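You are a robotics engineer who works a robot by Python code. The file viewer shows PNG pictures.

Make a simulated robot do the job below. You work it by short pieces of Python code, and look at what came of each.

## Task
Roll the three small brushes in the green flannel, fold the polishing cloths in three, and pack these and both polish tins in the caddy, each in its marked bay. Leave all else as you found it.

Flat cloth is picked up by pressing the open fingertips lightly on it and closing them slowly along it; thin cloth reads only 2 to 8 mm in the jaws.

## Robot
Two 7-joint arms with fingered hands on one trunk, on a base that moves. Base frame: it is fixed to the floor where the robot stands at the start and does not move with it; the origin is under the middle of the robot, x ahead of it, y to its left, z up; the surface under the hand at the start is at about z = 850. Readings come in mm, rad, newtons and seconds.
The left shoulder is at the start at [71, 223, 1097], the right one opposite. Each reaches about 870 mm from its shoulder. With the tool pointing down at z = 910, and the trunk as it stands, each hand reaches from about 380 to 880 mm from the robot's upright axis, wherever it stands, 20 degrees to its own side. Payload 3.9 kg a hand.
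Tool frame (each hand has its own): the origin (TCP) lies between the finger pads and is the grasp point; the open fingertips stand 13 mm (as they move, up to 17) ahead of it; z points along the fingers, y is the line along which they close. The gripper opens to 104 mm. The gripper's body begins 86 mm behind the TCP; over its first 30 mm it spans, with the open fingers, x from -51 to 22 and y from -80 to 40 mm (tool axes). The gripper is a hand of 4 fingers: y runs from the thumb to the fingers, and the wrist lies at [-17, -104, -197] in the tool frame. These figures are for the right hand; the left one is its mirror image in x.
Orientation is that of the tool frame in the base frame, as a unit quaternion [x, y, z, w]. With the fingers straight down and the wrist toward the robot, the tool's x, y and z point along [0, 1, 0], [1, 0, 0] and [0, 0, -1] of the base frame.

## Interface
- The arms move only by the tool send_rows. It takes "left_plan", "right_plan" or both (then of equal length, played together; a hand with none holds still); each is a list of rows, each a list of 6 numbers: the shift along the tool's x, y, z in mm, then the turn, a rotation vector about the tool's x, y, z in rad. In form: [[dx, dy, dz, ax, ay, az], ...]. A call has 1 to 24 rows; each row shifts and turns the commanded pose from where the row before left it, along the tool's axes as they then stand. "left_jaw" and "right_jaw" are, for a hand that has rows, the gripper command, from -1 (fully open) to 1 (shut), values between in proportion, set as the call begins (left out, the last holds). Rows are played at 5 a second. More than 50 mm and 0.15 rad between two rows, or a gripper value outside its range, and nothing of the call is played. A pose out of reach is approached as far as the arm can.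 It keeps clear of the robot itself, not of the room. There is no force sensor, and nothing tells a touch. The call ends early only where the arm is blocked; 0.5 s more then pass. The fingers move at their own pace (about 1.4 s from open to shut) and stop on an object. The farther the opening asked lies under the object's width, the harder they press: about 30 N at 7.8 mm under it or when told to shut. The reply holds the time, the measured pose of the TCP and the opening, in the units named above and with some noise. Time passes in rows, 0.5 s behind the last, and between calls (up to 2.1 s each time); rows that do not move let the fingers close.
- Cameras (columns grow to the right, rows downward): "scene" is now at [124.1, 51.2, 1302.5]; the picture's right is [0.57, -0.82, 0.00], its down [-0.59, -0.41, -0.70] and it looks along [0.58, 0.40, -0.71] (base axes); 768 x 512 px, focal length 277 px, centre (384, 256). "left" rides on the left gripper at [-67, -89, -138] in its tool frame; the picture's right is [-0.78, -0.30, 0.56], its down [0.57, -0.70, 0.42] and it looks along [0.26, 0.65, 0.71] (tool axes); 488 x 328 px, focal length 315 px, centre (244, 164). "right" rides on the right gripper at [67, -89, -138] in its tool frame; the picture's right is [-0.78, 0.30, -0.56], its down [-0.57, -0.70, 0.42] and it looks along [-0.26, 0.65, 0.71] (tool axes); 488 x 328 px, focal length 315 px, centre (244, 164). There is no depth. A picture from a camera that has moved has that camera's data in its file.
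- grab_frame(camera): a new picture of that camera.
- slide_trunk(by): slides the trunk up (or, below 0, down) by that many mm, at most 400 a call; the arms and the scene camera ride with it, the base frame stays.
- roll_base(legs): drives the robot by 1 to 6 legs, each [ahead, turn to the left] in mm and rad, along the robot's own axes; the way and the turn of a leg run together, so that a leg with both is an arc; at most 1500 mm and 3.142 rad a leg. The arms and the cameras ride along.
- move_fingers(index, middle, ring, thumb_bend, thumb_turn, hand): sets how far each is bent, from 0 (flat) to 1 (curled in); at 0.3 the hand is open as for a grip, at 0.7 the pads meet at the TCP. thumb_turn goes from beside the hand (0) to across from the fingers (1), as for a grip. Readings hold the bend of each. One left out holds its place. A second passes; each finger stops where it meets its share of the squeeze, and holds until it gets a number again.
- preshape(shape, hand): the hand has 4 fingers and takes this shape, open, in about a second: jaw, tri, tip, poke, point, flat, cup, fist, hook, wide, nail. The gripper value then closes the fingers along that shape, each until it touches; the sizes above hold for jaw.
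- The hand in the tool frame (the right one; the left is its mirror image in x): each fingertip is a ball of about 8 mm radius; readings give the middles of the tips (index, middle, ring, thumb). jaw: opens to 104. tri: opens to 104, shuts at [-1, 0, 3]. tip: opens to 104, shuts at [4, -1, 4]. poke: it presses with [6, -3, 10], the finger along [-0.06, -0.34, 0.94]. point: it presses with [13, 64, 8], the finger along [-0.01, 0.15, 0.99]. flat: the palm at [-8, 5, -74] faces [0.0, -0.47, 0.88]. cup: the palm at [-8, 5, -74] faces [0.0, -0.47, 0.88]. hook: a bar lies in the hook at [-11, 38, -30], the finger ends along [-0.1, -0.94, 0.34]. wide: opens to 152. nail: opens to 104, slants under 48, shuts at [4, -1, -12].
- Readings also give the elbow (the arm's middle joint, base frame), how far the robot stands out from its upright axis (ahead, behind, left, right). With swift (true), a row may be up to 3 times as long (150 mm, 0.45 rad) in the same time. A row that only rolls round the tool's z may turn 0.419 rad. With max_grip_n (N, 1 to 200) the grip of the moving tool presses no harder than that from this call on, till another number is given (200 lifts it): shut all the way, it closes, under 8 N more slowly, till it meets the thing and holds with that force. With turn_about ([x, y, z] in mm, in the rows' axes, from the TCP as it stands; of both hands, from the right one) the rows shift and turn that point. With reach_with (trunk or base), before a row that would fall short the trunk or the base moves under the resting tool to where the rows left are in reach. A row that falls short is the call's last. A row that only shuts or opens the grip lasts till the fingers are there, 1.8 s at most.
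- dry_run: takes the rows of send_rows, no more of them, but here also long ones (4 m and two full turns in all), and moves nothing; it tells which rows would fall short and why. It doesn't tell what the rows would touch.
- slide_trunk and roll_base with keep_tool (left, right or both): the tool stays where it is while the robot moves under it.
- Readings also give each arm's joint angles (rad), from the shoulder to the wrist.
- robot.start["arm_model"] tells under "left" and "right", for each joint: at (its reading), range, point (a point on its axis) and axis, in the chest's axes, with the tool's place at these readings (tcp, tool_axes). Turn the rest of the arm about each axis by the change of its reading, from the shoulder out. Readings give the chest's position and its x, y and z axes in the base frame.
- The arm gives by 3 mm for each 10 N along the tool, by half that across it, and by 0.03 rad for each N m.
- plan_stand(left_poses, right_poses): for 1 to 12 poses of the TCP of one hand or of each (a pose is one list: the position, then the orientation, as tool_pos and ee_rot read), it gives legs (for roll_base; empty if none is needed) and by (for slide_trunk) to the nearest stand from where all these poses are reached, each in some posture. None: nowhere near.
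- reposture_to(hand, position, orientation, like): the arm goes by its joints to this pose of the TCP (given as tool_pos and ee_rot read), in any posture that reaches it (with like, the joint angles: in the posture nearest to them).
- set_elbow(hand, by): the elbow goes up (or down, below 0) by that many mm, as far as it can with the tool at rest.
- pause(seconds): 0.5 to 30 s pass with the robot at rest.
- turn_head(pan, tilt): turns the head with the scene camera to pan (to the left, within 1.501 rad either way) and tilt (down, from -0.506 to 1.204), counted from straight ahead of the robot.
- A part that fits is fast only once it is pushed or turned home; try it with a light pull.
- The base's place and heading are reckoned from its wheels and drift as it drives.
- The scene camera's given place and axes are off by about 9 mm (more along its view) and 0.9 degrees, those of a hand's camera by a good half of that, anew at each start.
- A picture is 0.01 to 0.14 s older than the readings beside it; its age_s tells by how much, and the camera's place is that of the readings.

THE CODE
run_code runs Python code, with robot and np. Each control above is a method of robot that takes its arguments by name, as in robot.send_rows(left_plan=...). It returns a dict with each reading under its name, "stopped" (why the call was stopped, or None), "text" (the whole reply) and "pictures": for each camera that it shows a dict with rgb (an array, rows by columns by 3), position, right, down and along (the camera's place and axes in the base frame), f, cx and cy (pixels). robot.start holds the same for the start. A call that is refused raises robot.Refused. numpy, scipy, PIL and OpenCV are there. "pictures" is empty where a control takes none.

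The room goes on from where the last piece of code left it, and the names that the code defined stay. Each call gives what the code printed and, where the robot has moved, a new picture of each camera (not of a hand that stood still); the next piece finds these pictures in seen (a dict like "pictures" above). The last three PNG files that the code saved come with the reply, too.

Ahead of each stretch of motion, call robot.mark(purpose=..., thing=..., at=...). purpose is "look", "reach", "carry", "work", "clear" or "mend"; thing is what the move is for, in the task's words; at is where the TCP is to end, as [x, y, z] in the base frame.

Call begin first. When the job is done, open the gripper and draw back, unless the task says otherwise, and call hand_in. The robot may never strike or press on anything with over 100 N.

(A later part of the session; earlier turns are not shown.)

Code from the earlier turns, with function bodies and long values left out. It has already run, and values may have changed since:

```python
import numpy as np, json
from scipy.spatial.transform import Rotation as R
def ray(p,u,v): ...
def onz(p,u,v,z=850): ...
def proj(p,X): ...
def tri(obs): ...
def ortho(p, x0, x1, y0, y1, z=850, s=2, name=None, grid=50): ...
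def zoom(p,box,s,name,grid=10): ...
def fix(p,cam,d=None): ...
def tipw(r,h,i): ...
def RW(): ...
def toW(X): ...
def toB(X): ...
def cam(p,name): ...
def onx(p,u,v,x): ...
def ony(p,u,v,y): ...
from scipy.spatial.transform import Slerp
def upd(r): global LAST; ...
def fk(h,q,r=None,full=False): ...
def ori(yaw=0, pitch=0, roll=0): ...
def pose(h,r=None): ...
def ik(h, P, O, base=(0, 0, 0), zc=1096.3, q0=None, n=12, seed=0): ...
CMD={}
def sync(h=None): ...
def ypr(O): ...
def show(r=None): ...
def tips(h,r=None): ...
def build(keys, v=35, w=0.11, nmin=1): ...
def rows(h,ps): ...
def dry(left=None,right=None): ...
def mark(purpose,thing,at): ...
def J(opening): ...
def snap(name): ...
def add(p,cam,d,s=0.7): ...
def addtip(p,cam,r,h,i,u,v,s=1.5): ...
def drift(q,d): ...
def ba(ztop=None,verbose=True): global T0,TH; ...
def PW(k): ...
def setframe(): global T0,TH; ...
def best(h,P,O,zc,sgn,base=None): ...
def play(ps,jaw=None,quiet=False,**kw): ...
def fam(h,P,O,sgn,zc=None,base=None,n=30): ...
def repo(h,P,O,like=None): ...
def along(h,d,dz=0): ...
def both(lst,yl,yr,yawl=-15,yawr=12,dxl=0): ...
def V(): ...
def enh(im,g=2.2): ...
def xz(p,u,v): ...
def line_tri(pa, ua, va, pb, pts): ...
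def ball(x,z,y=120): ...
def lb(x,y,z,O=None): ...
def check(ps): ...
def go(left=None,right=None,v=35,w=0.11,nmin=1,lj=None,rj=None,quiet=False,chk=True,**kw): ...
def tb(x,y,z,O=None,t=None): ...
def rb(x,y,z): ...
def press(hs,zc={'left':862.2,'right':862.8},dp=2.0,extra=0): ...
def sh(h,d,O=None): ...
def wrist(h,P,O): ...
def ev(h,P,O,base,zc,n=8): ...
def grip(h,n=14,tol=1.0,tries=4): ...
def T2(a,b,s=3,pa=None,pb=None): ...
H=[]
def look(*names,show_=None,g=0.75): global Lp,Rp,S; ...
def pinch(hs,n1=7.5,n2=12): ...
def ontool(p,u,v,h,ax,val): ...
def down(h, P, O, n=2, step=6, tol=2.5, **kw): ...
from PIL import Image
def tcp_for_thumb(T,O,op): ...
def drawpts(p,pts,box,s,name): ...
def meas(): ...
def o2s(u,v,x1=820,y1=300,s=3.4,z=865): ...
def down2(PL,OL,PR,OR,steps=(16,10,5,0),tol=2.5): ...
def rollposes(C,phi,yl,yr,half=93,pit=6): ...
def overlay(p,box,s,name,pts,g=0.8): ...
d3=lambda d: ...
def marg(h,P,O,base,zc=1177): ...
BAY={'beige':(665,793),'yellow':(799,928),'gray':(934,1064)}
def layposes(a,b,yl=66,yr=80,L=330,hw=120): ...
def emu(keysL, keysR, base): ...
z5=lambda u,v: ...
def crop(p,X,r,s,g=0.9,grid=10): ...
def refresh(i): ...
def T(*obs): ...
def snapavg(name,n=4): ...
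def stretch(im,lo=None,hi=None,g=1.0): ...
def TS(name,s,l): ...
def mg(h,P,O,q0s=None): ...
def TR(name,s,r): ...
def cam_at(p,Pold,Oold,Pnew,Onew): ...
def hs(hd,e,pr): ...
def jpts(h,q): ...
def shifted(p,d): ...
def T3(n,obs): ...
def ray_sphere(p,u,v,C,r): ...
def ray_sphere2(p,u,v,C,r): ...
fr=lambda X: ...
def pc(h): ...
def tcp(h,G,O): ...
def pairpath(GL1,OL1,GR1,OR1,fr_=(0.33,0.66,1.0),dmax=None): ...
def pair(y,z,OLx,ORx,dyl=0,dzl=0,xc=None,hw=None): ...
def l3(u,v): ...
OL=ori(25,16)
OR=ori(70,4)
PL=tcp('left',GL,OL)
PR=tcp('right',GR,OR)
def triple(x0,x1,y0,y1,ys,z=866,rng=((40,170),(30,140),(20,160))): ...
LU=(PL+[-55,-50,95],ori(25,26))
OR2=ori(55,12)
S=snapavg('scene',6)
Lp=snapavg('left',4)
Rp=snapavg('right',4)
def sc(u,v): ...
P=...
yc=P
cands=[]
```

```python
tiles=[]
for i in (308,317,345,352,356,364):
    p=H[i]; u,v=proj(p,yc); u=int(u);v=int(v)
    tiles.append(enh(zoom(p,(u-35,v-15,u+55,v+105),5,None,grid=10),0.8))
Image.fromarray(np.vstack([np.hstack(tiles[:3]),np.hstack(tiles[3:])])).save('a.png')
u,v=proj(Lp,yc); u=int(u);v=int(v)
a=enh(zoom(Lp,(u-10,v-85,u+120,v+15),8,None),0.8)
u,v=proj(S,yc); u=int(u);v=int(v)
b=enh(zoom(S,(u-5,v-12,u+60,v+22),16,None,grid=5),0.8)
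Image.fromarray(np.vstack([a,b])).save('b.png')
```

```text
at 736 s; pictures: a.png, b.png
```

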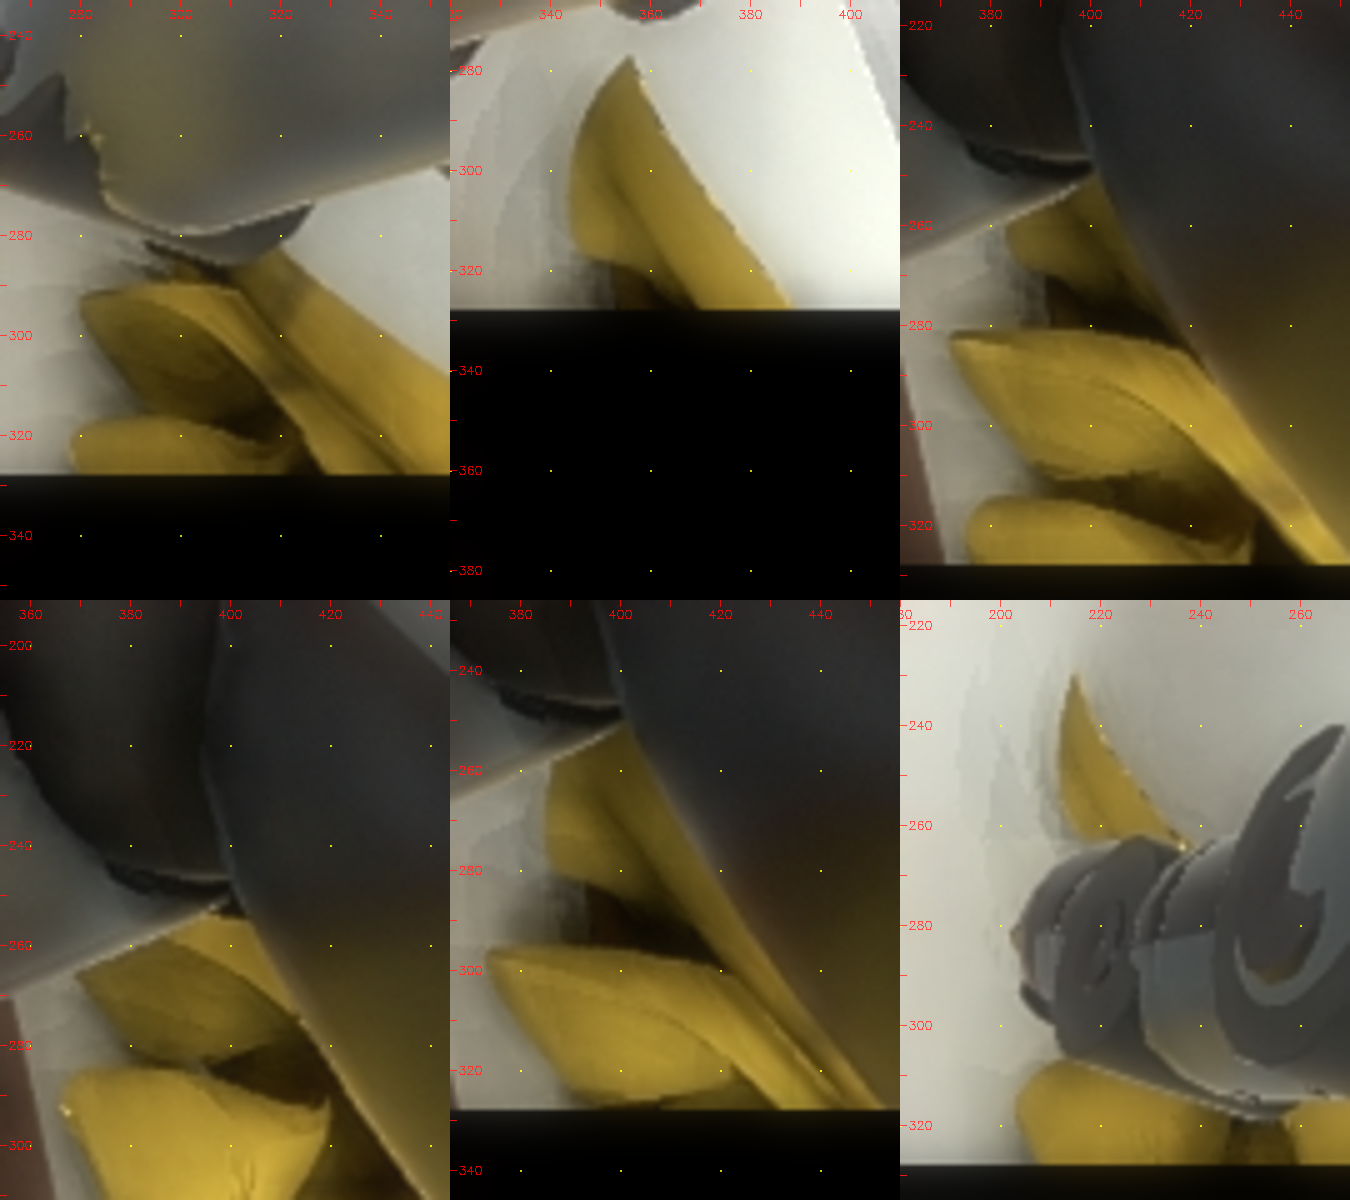

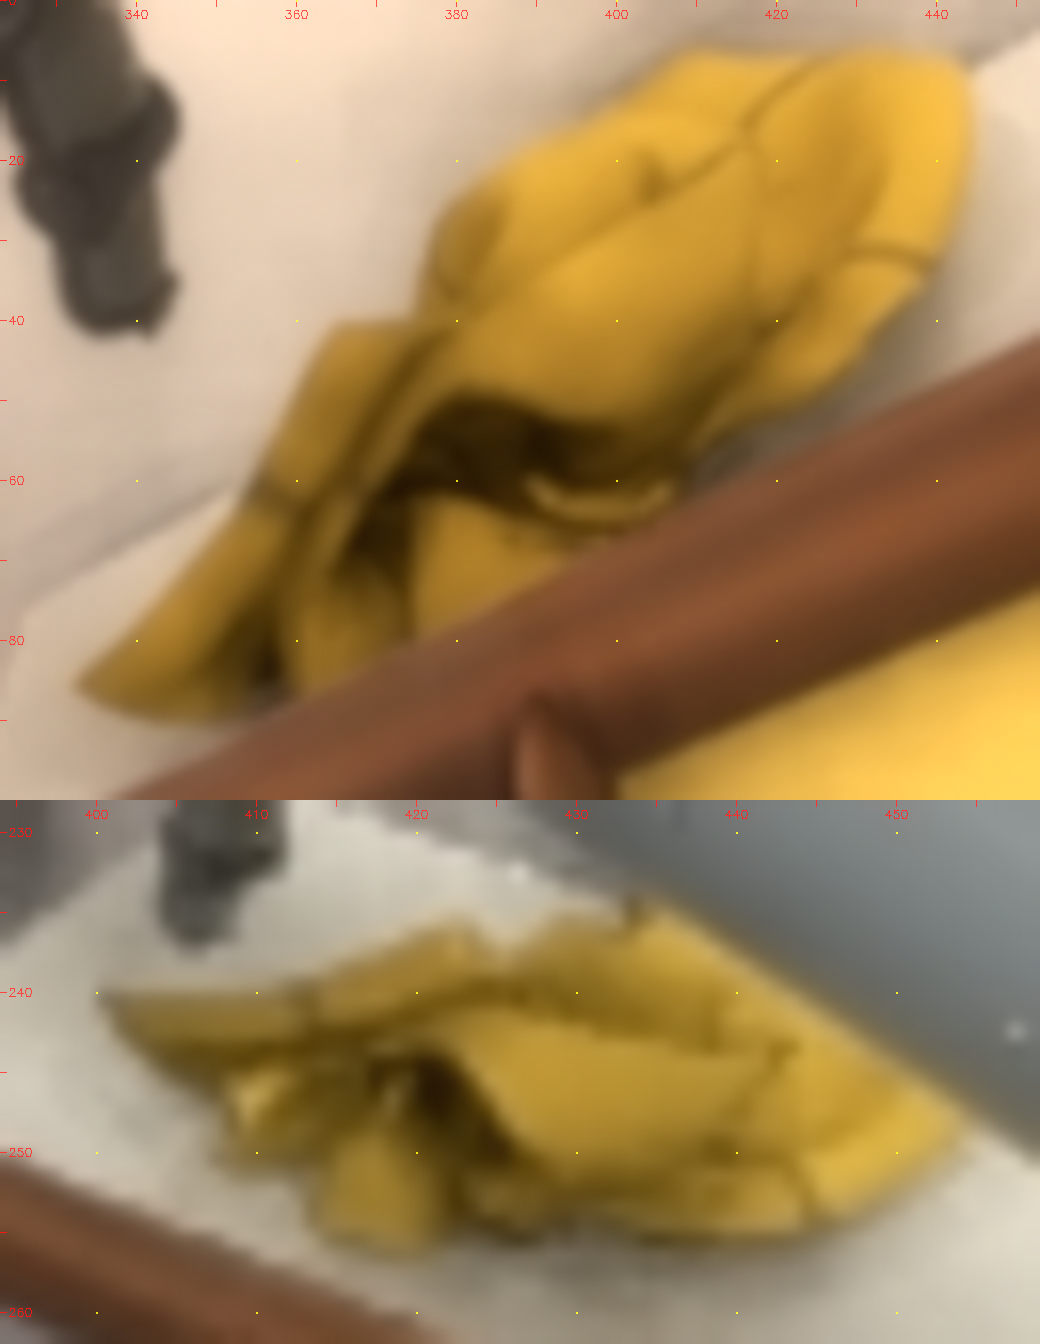

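```python
ys=TS('stripe top',(413,239.3),(354.5,60))
ye=TS('ridge end',(423,235.3),(365,40.5))
P,e=tri([(H[317],356,277.3),(H[364],215,229.5),(Lp,332.5,85.7),(S,400.3,240)]); print('tip',P.round(1),np.round(e,1).tolist()); yc=P
P,e=tri([(H[317],346,315.5),(H[356],386.5,279),(Lp,348,90),(H[364],215.5,261)]); print('low',P.round(1),np.round(e,1).tolist()); yl=P
P,e=tri([(H[308],280,294.5),(H[345],372,283),(H[356],373.5,297.5),(H[352],369.5,266)]); print('2nd corner',P.round(1),np.round(e,1).tolist())
n=np.cross(ys-yc,yl-yc); print(n/np.linalg.norm(n), np.linalg.norm(ys-yc),np.linalg.norm(yl-yc), np.degrees(np.arccos((ys-yc)@(yl-yc)/np.linalg.norm(ys-yc)/np.linalg.norm(yl-yc))))
```

```text
stripe top [857.5 973.8 899.8] [[-0.1, -0.1], [0.3, 0.0]]
ridge end [890.  954.2 907.4] [[-0.2, -0.2], [0.6, 0.0]]
tip [ 846.  1019.2  885.1] [[0.2, 2.2], [1.6, -0.2], [0.0, -0.0], [-0.7, 0.1]]
low [851.4 999.2 863. ] [[-0.3, -1.7], [1.5, -3.9], [3.4, -1.1], [-2.0, -0.9]]
2nd corner [842.5 982.1 853. ] [[1.5, -0.1], [0.4, 3.8], [2.2, 2.9], [-4.2, -6.0]]
[0.96842701 0.24903131 0.01151204] 49.04491344303872 30.242237160552918 64.42618952698484
at 736 s; pictures: none, as the robot has not moved
```

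```python
el=(ys-yc)/np.linalg.norm(ys-yc); nn=n/np.linalg.norm(n); es=np.cross(nn,el); es*=np.sign(-es[2]); print(el,es)
G=yc+13*el+11*es; print(G)
for o in [(30,20,0),(35,25,0),(40,15,0),(45,15,-10),(45,20,-15),(50,15,-15),(55,10,-15),(40,30,-15),(30,35,-10)]:
    O=ori(*o); P=tcp('right',G,O); 
    d=robot.dry_run(right_plan=rows('right',[(P-O.apply([0,0,45]),O),(P,O)]))
    lt=O.inv().apply(el); st=O.inv().apply(es)
    print(o,'long',round(np.degrees(np.arctan2(lt[0],lt[2]))),'short',round(np.degrees(np.arctan2(st[0],st[2]))),'normal off',round(np.degrees(np.arccos(abs(O.apply([0,1,0])@nn)))),d['text'].split('\n')[0][:200])
```

```text
[ 0.23413191 -0.9244053   0.30109316] [ 0.08562342 -0.28889141 -0.95352524]
[ 849.97252445 1003.98656991  878.50370966]
(30, 20, 0) long -112 short -19 normal off 25 right hand would fall short: row 2 (row 2: the arm is stretched; short by 21.0 mm and 0.0 rad; the last pose is in reach with the trunk moved by -50.0 mm; with reach_with the robot looks for a place f
(35, 25, 0) long -115 short -19 normal off 31 every row is in reach
(40, 15, 0) long -115 short -17 normal off 29 right hand would fall short: row 2 (row 2: the arm is stretched; short by 41.0 mm and 0.0 rad; the last pose is in reach with the trunk moved by -150.0 mm; with reach_with the robot looks for a place 
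(45, 15, -10) long -108 short -6 normal off 36 right hand would fall short: row 2 (row 2: the arm is stretched; short by 43.0 mm and 0.0 rad; the last pose is in reach with the trunk moved by -150.0 mm; with reach_with the robot looks for a place 
(45, 20, -15) long -105 short -1 normal off 40 right hand would fall short: row 2 (row 2: the arm is stretched; short by 20.0 mm and 0.0 rad; the last pose is in reach with the trunk moved by -50.0 mm; with reach_with the robot looks for a place f
(50, 15, -15) long -106 short 0 normal off 41 right hand would fall short: row 2 (row 2: the arm is stretched; short by 38.0 mm and 0.0 rad; the last pose is in reach with the trunk moved by -100.0 mm; with reach_with the robot looks for a place 
(55, 10, -15) long -105 short 1 normal off 44 right hand would fall short: row 1, 2 (row 1: the arm is stretched; short by 13.0 mm and 0.052 rad; no clear posture reaches the last pose from here; it does with the base 100.0 mm ahead and 0.0 to th
(40, 30, -15) long -106 short -1 normal off 43 every row is in reach
(30, 35, -10) long -105 short -9 normal off 40 every row is in reach
at 736 s; pictures: scene
```

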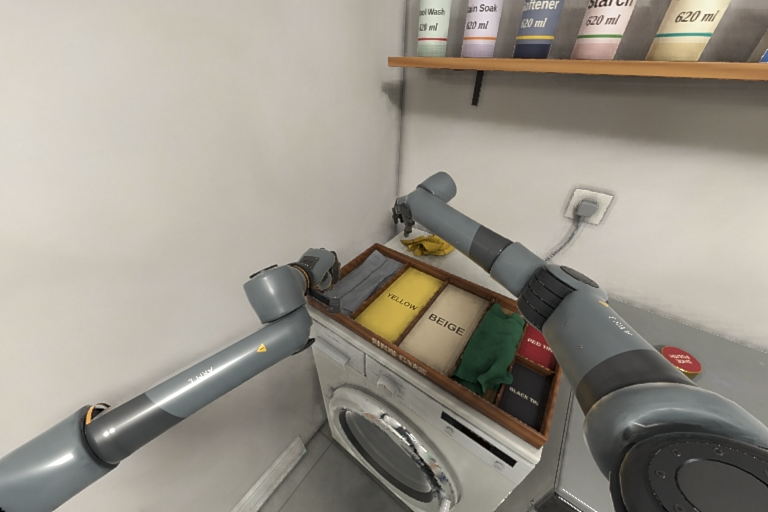

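```python
G=yc+12.5*el+12*es; O=ori(34,26,-1); P=tcp('right',G,O); print(G,P)
dry(right=[(P-O.apply([0,0,45]),O),(P,O)])
mark('reach','yellow polishing cloth',P)
go(right=[(P-O.apply([0,0,45])+[0,0,6],O),(P-O.apply([0,0,18])+[0,0,2],O),(P,O)],v=14,w=0.08,rj=J(26))
look('scene','left','right')
S=snapavg('scene',4)
u,v=proj(Lp,yc); u=int(u);v=int(v)
a=enh(zoom(Lp,(u-40,v-60,u+80,v+30),8,None),0.8)
Image.fromarray(a).save('l.png')
Image.fromarray(crop(S,G,35,14,g=0.7,grid=10)).save('s.png')
```

```text
[ 849.94108191 1004.15988115  877.39963784] [ 849.37231406 1006.27760476  881.60579403]
every row is in reach
left [475.1 974.9 976.3] ypr [25.  25.9  0.3] err [-0.1  2.1 -0.8] open 2.5 tri bend [0.69, 0.69, 0.95, 0.69, 1.0] 
    q [ 0.96  0.54 -1.1   1.75  0.23 -0.88  1.02] elb [ -35.  942. 1050.]
right [ 848.6 1010.4  882.7] ypr [34.3 25.8 -0.5] err [-0.7  4.1  1.1] open 27.2 tri bend [0.6, 0.6, 0.95, 0.6, 1.0] 
    q [ 1.25  0.5  -2.26  0.29  1.01 -0.24  1.68] elb [ 475.  643. 1097.]
t 739.5 base [ 41. 501.] 1.003 chest z 1177.4
at 740 s; pictures: scene, right, r.png, l.png, s.png
```

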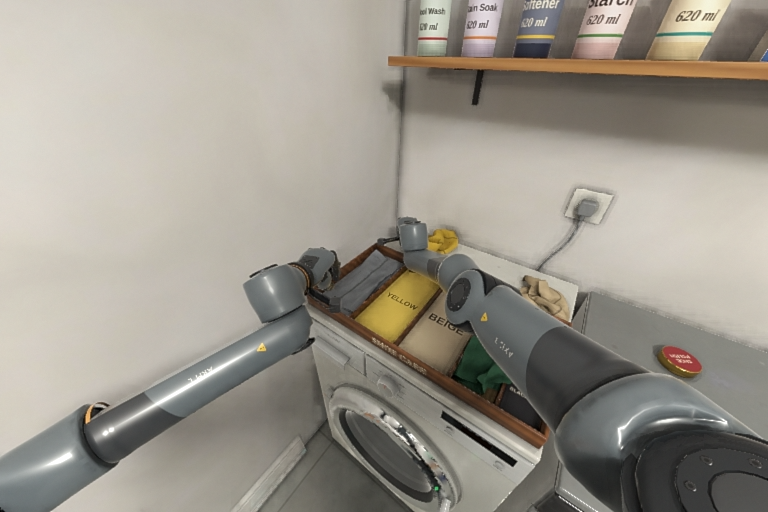

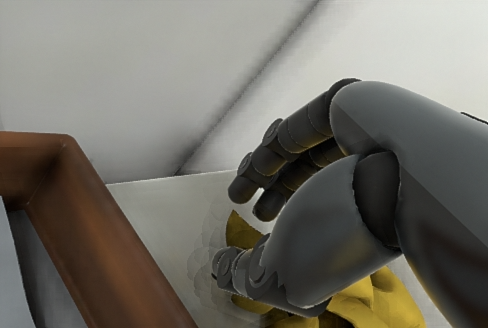

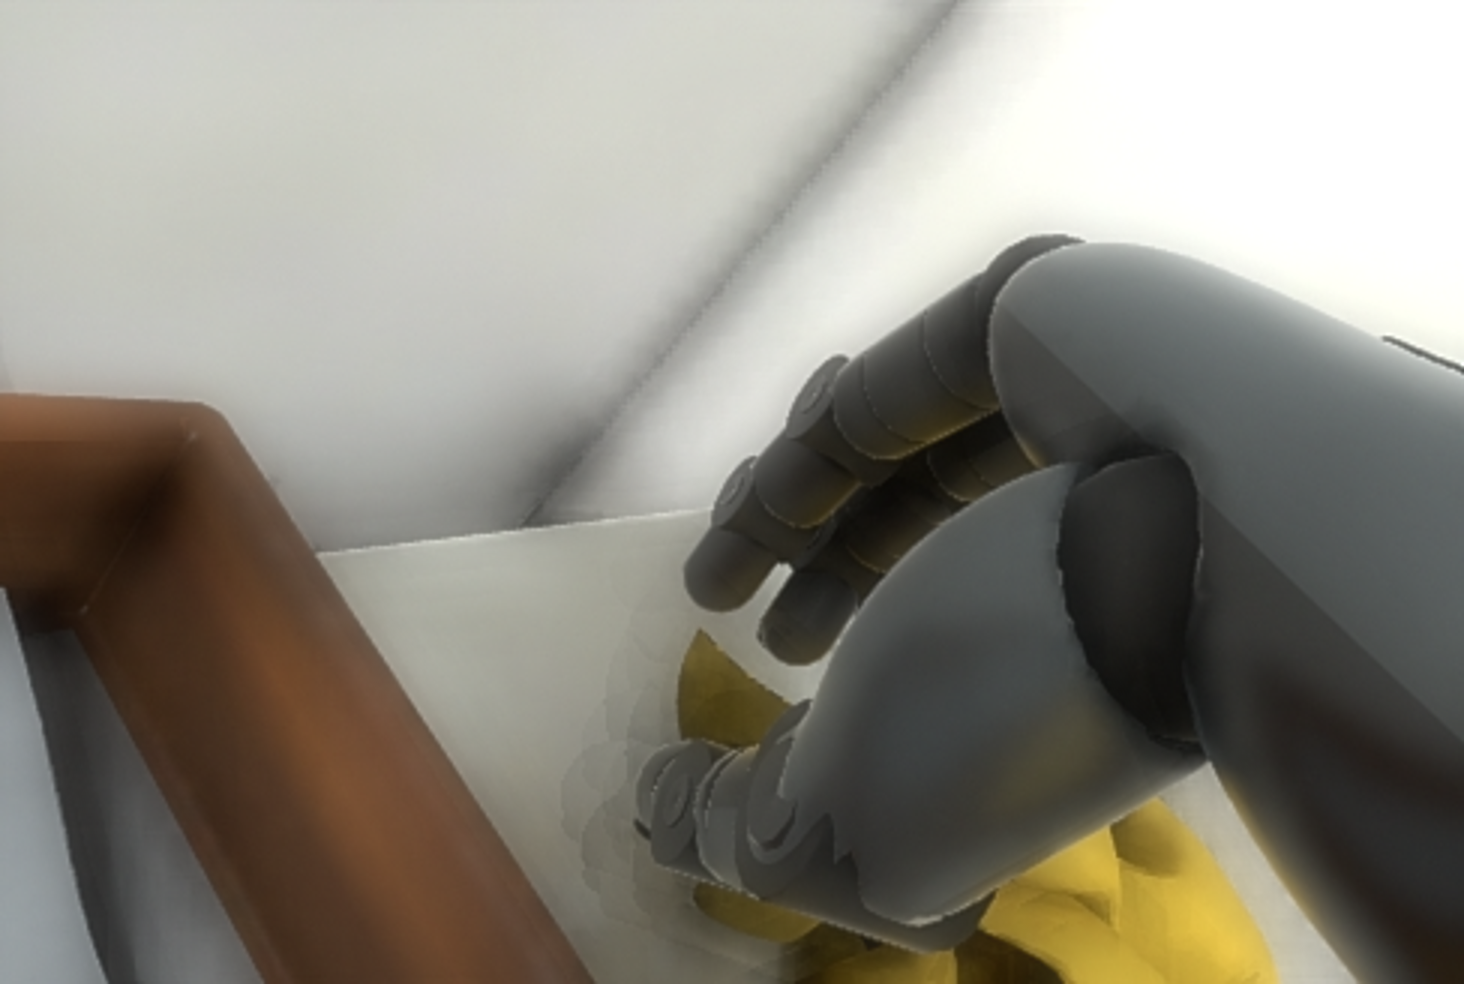

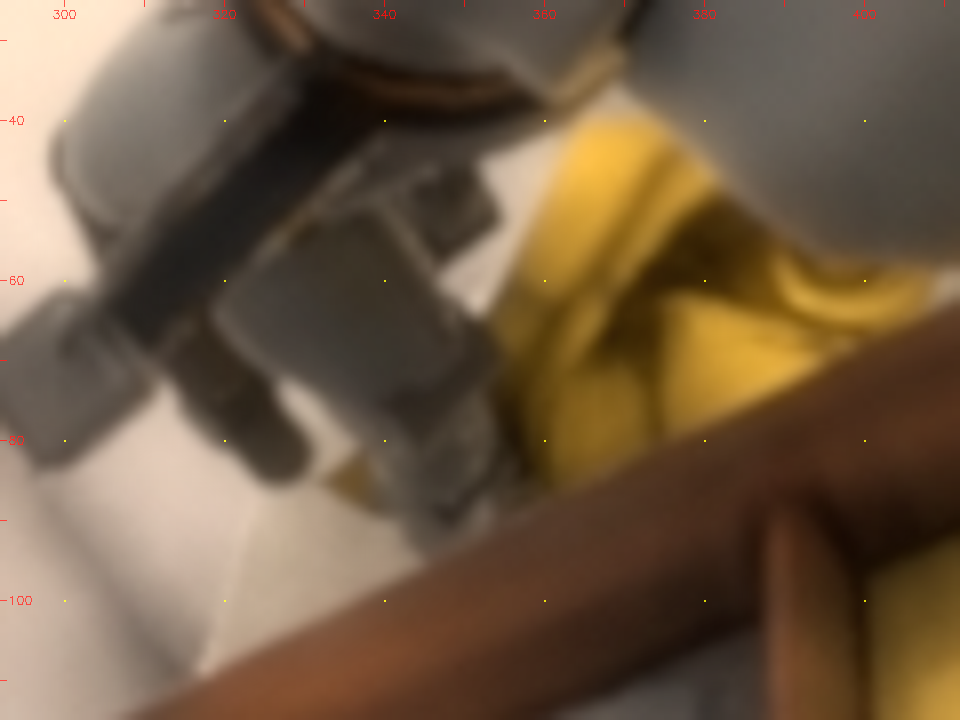

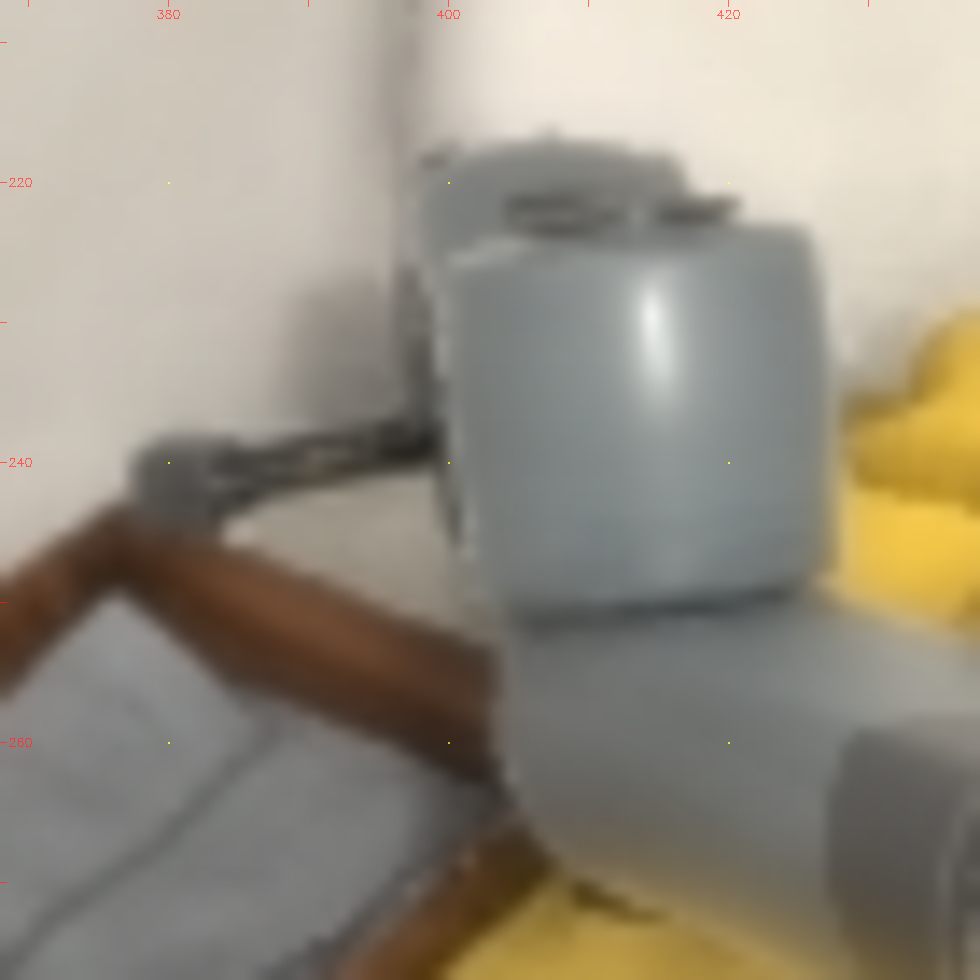

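```python
P=P+[0.5,-4.5,-1.5]
go(right=[(P,O)],v=5,quiet=True)
grip('right',15)
mark('carry','yellow polishing cloth',(540,878,1300))
O2=ori(42,28)
go(right=[(P+[-6,-8,25],O),(P+[-18,-30,70],O2)],v=14,w=0.06)
look('scene','left','right')
S=snapavg('scene',4)
Image.fromarray(crop(S,G,50,12,g=0.7,grid=10)).save('s.png')
```

```text
open 0.2 [0.68, 0.71, 0.95, 0.7, 1.0] 741.9
left [474.8 975.  976.4] ypr [25.  25.9  0.3] err [-0.4  2.2 -0.7] open 2.5 tri bend [0.69, 0.69, 0.95, 0.69, 1.0] 
    q [ 0.96  0.54 -1.1   1.75  0.22 -0.87  1.02] elb [ -39.  943. 1052.]
right [831.6 973.  951. ] ypr [42.2 28.2 -0.2] err [-0.3  1.2  0.9] open 0.2 tri bend [0.7, 0.71, 1.0, 0.7, 1.0] 
    q [ 1.3   1.05 -1.78  1.04  0.25 -0.39  1.87] elb [ 555.  540. 1179.]
t 743.9 base [ 41. 501.] 1.003 chest z 1178.6
at 744 s; pictures: scene, right, l.png, r.png, s.png
```

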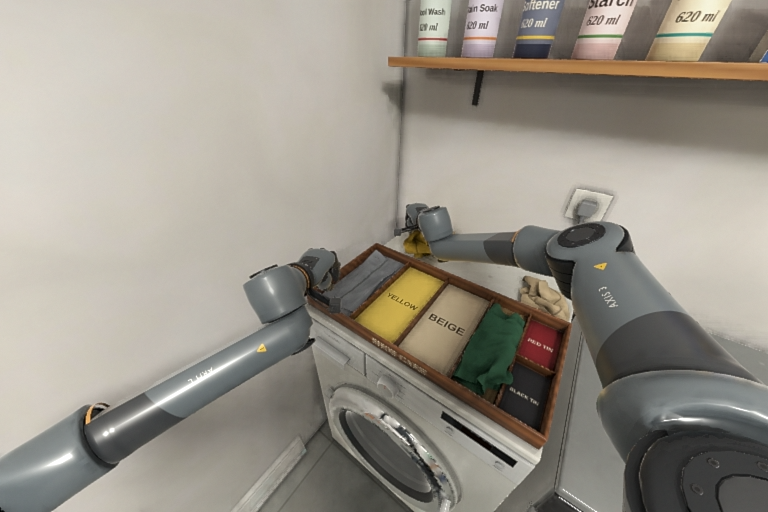

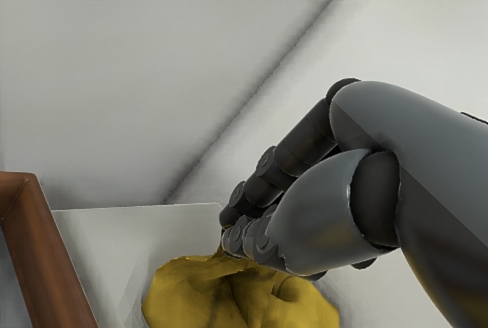

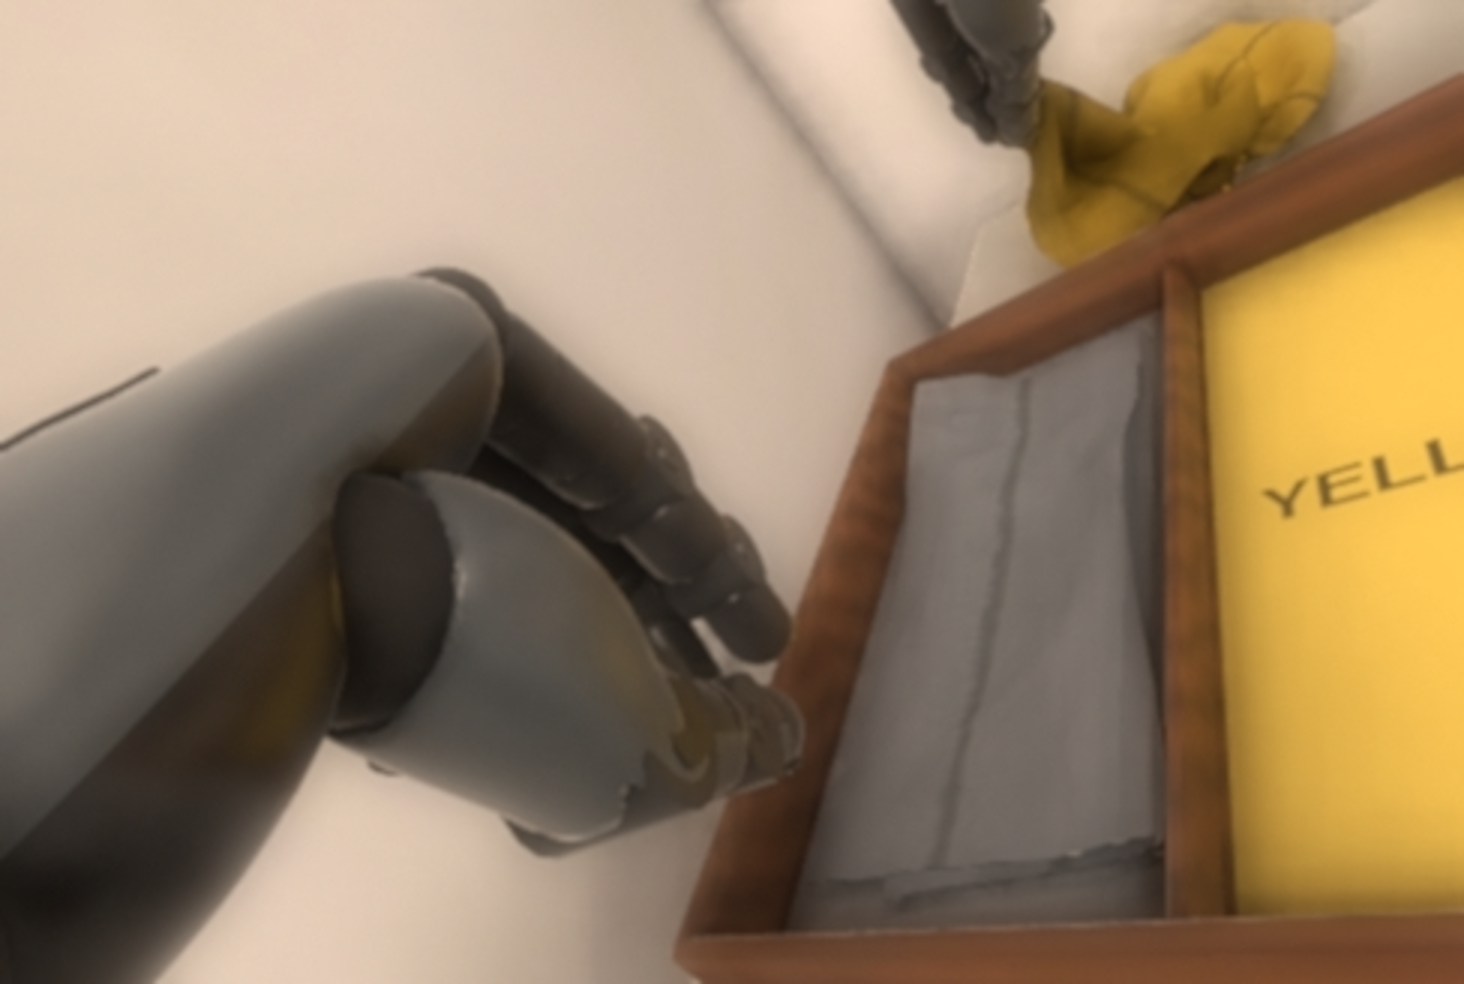

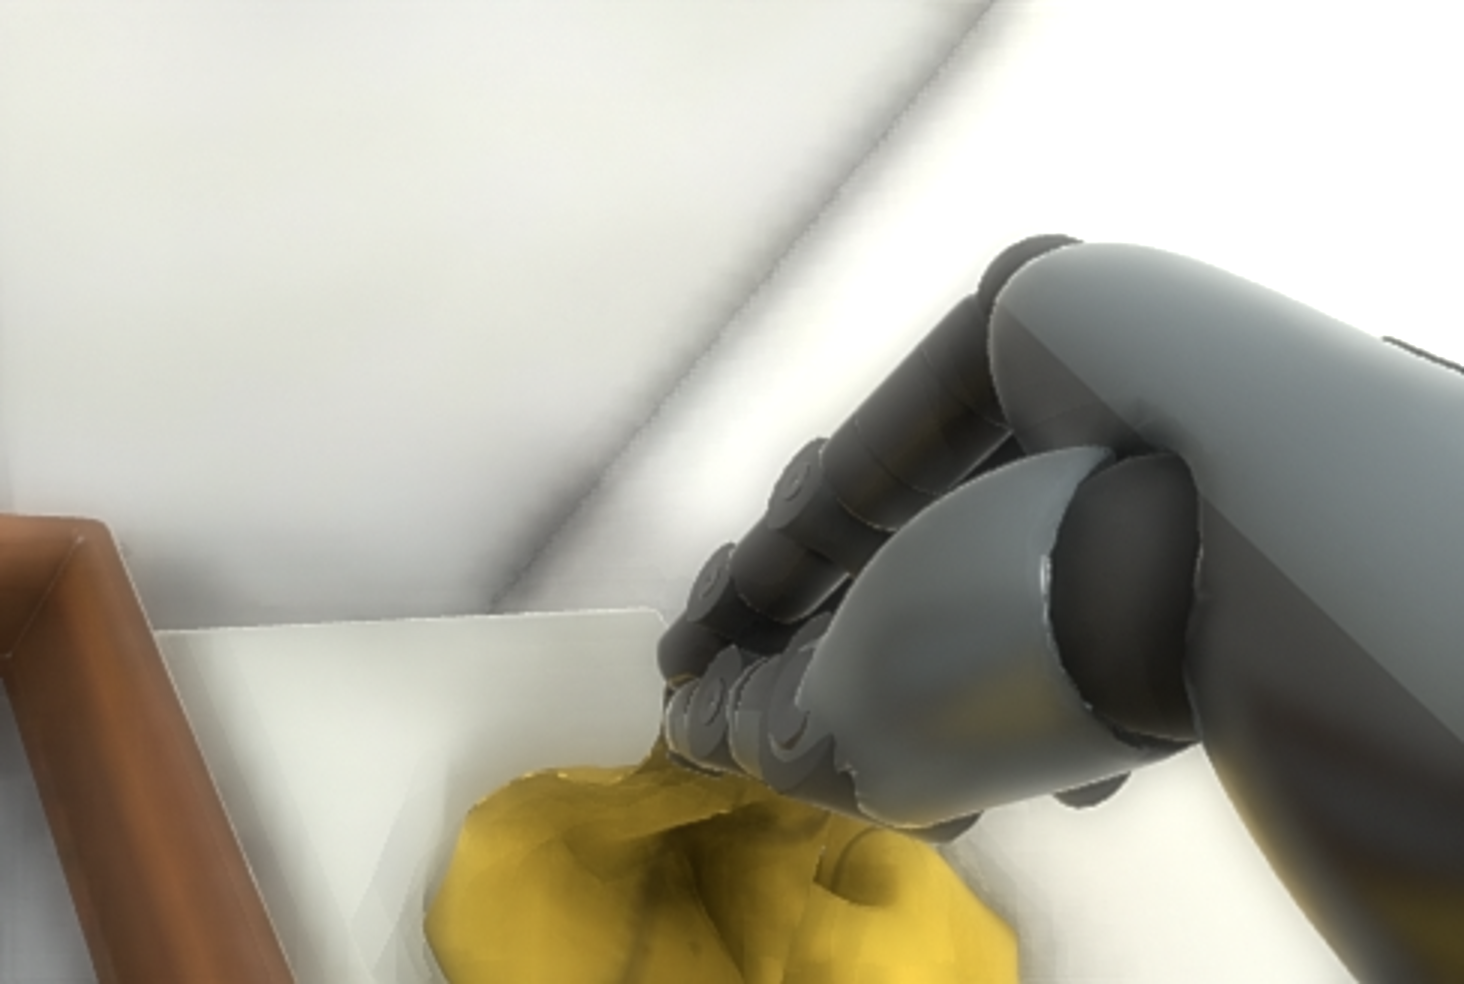

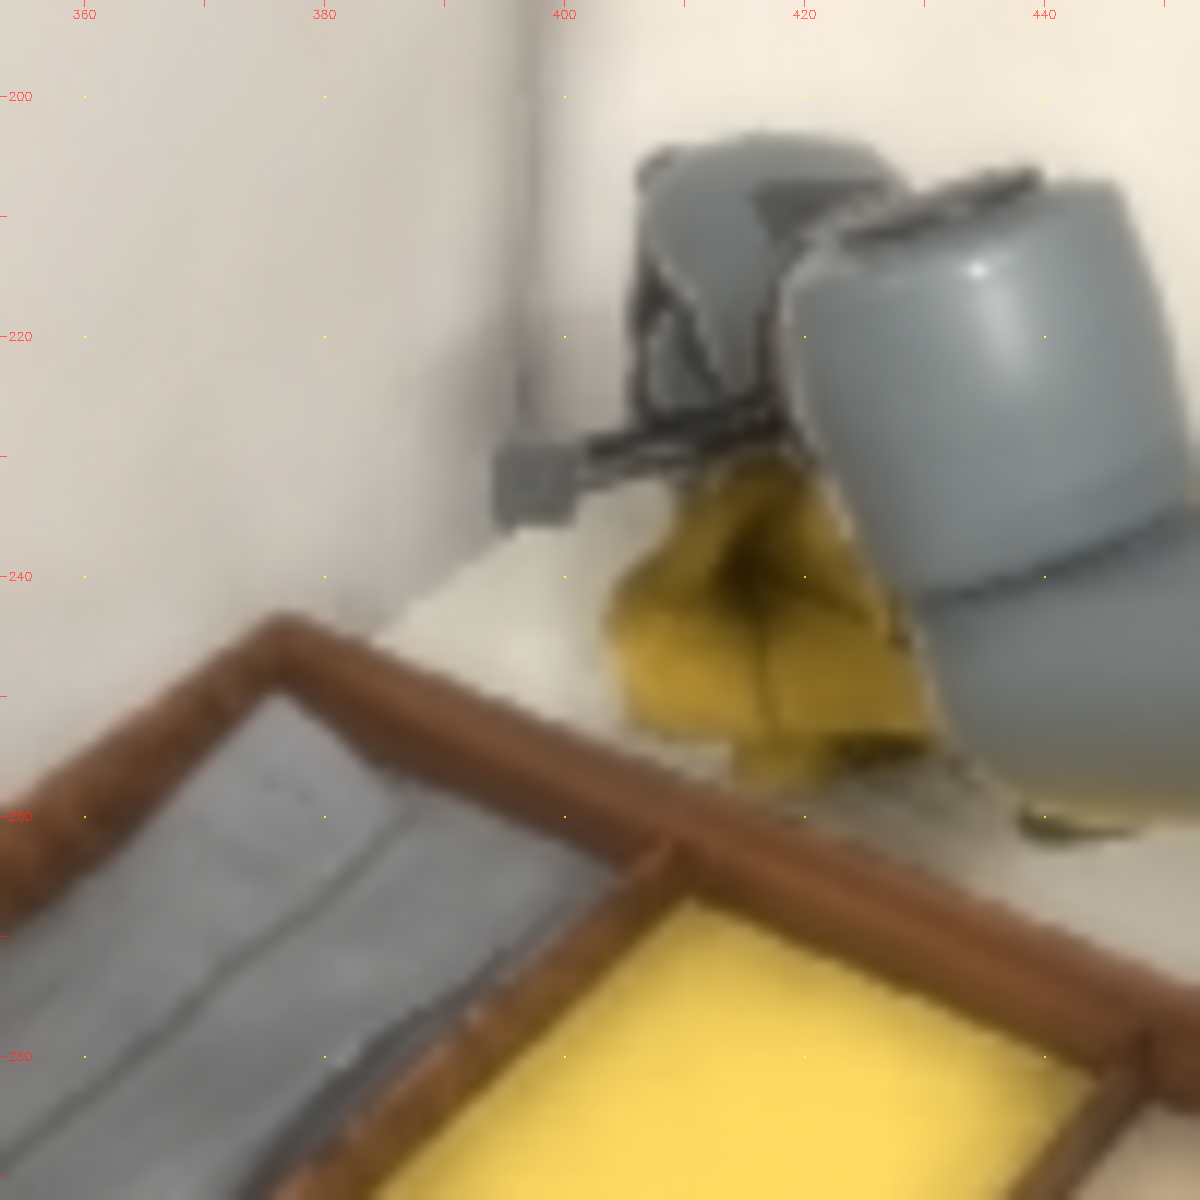

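```python
print(BAY)
def hsl(heading,elev=0,pron=0):
    O=ori(heading+90,0,-90-elev)
    return O*R.from_euler('z',pron,degrees=True)
for pr in (22,-22):
    O_=hsl(-33,18,pr); print(pr,O_.as_matrix().T.round(2).tolist())
kr=[((815,930,1060),ori(55,32)),((785,890,1185),ori(66,38)),((735,865,1292),ori(76,42)),((600,860,1305),ori(80,42))]
dry(right=kr)
```

```text
{'beige': (665, 793), 'yellow': (799, 928), 'gray': (934, 1064)}
22 [[0.44, 0.16, -0.88], [0.41, 0.84, 0.36], [0.8, -0.52, 0.31]]
-22 [[0.04, -0.47, -0.88], [0.6, 0.71, -0.36], [0.8, -0.52, 0.31]]
every row is in reach
at 744 s; pictures: scene
```

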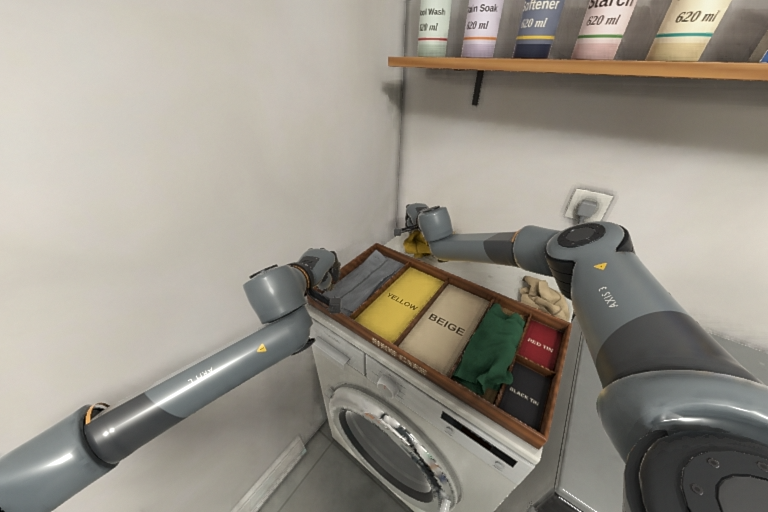

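```python
OLr=hsl(-33,8,25); PLr=np.array([430,975,1078.])
sl=Slerp([0,1],R.concatenate([CMD['left'][1],OLr]))
kl=[(CMD['left'][0]*(1-f)+PLr*f,sl(f)) for f in (0.25,0.5,0.75,1.0)]
dry(left=kl,right=kr)
go(left=kl,right=kr,v=30,w=0.09)
```

```text
every row is in reach
left [ 430.4  976.  1076.4] ypr [-48.7 107.5 -63.7] err [ 0.4  1.  -1.6] open 2.3 tri bend [0.69, 0.69, 0.95, 0.69, 1.0] 
    q [ 0.59  0.58 -0.84  1.72  0.8   0.29  1.32] elb [-111.  897.  982.]
right [ 599.9  862.  1304.5] ypr [80.1 42.2  0.1] err [-0.1  2.  -0.5] open 0.2 tri bend [0.71, 0.71, 1.0, 0.7, 1.0] 
    q [ 2.45  1.9  -2.22  1.8  -0.89  0.36  2.79] elb [ 510.  328. 1296.]
t 748.2 base [ 41. 501.] 1.003 chest z 1177.2
at 748 s; pictures: scene, right, left
```

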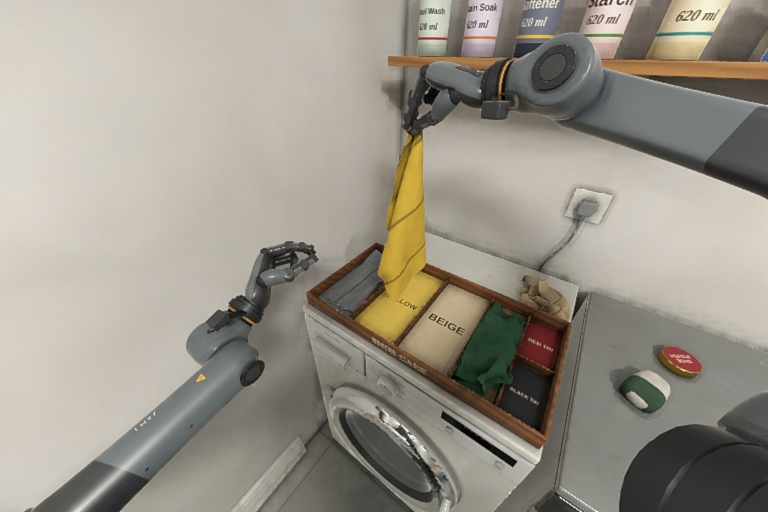

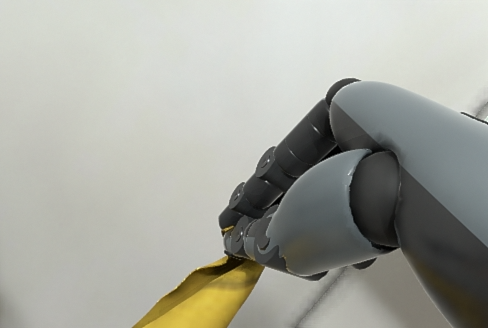

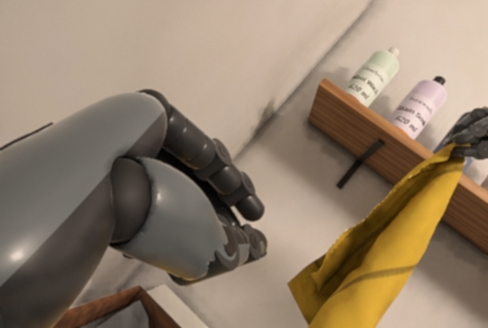

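```python
look('scene','left','right')
S=snapavg('scene',4)
Image.fromarray(crop(S,(600,860,1120),110,5,g=0.8,grid=20)).save('s.png')
```

```text
at 754 s; pictures: l.png, r.png, s.png
```

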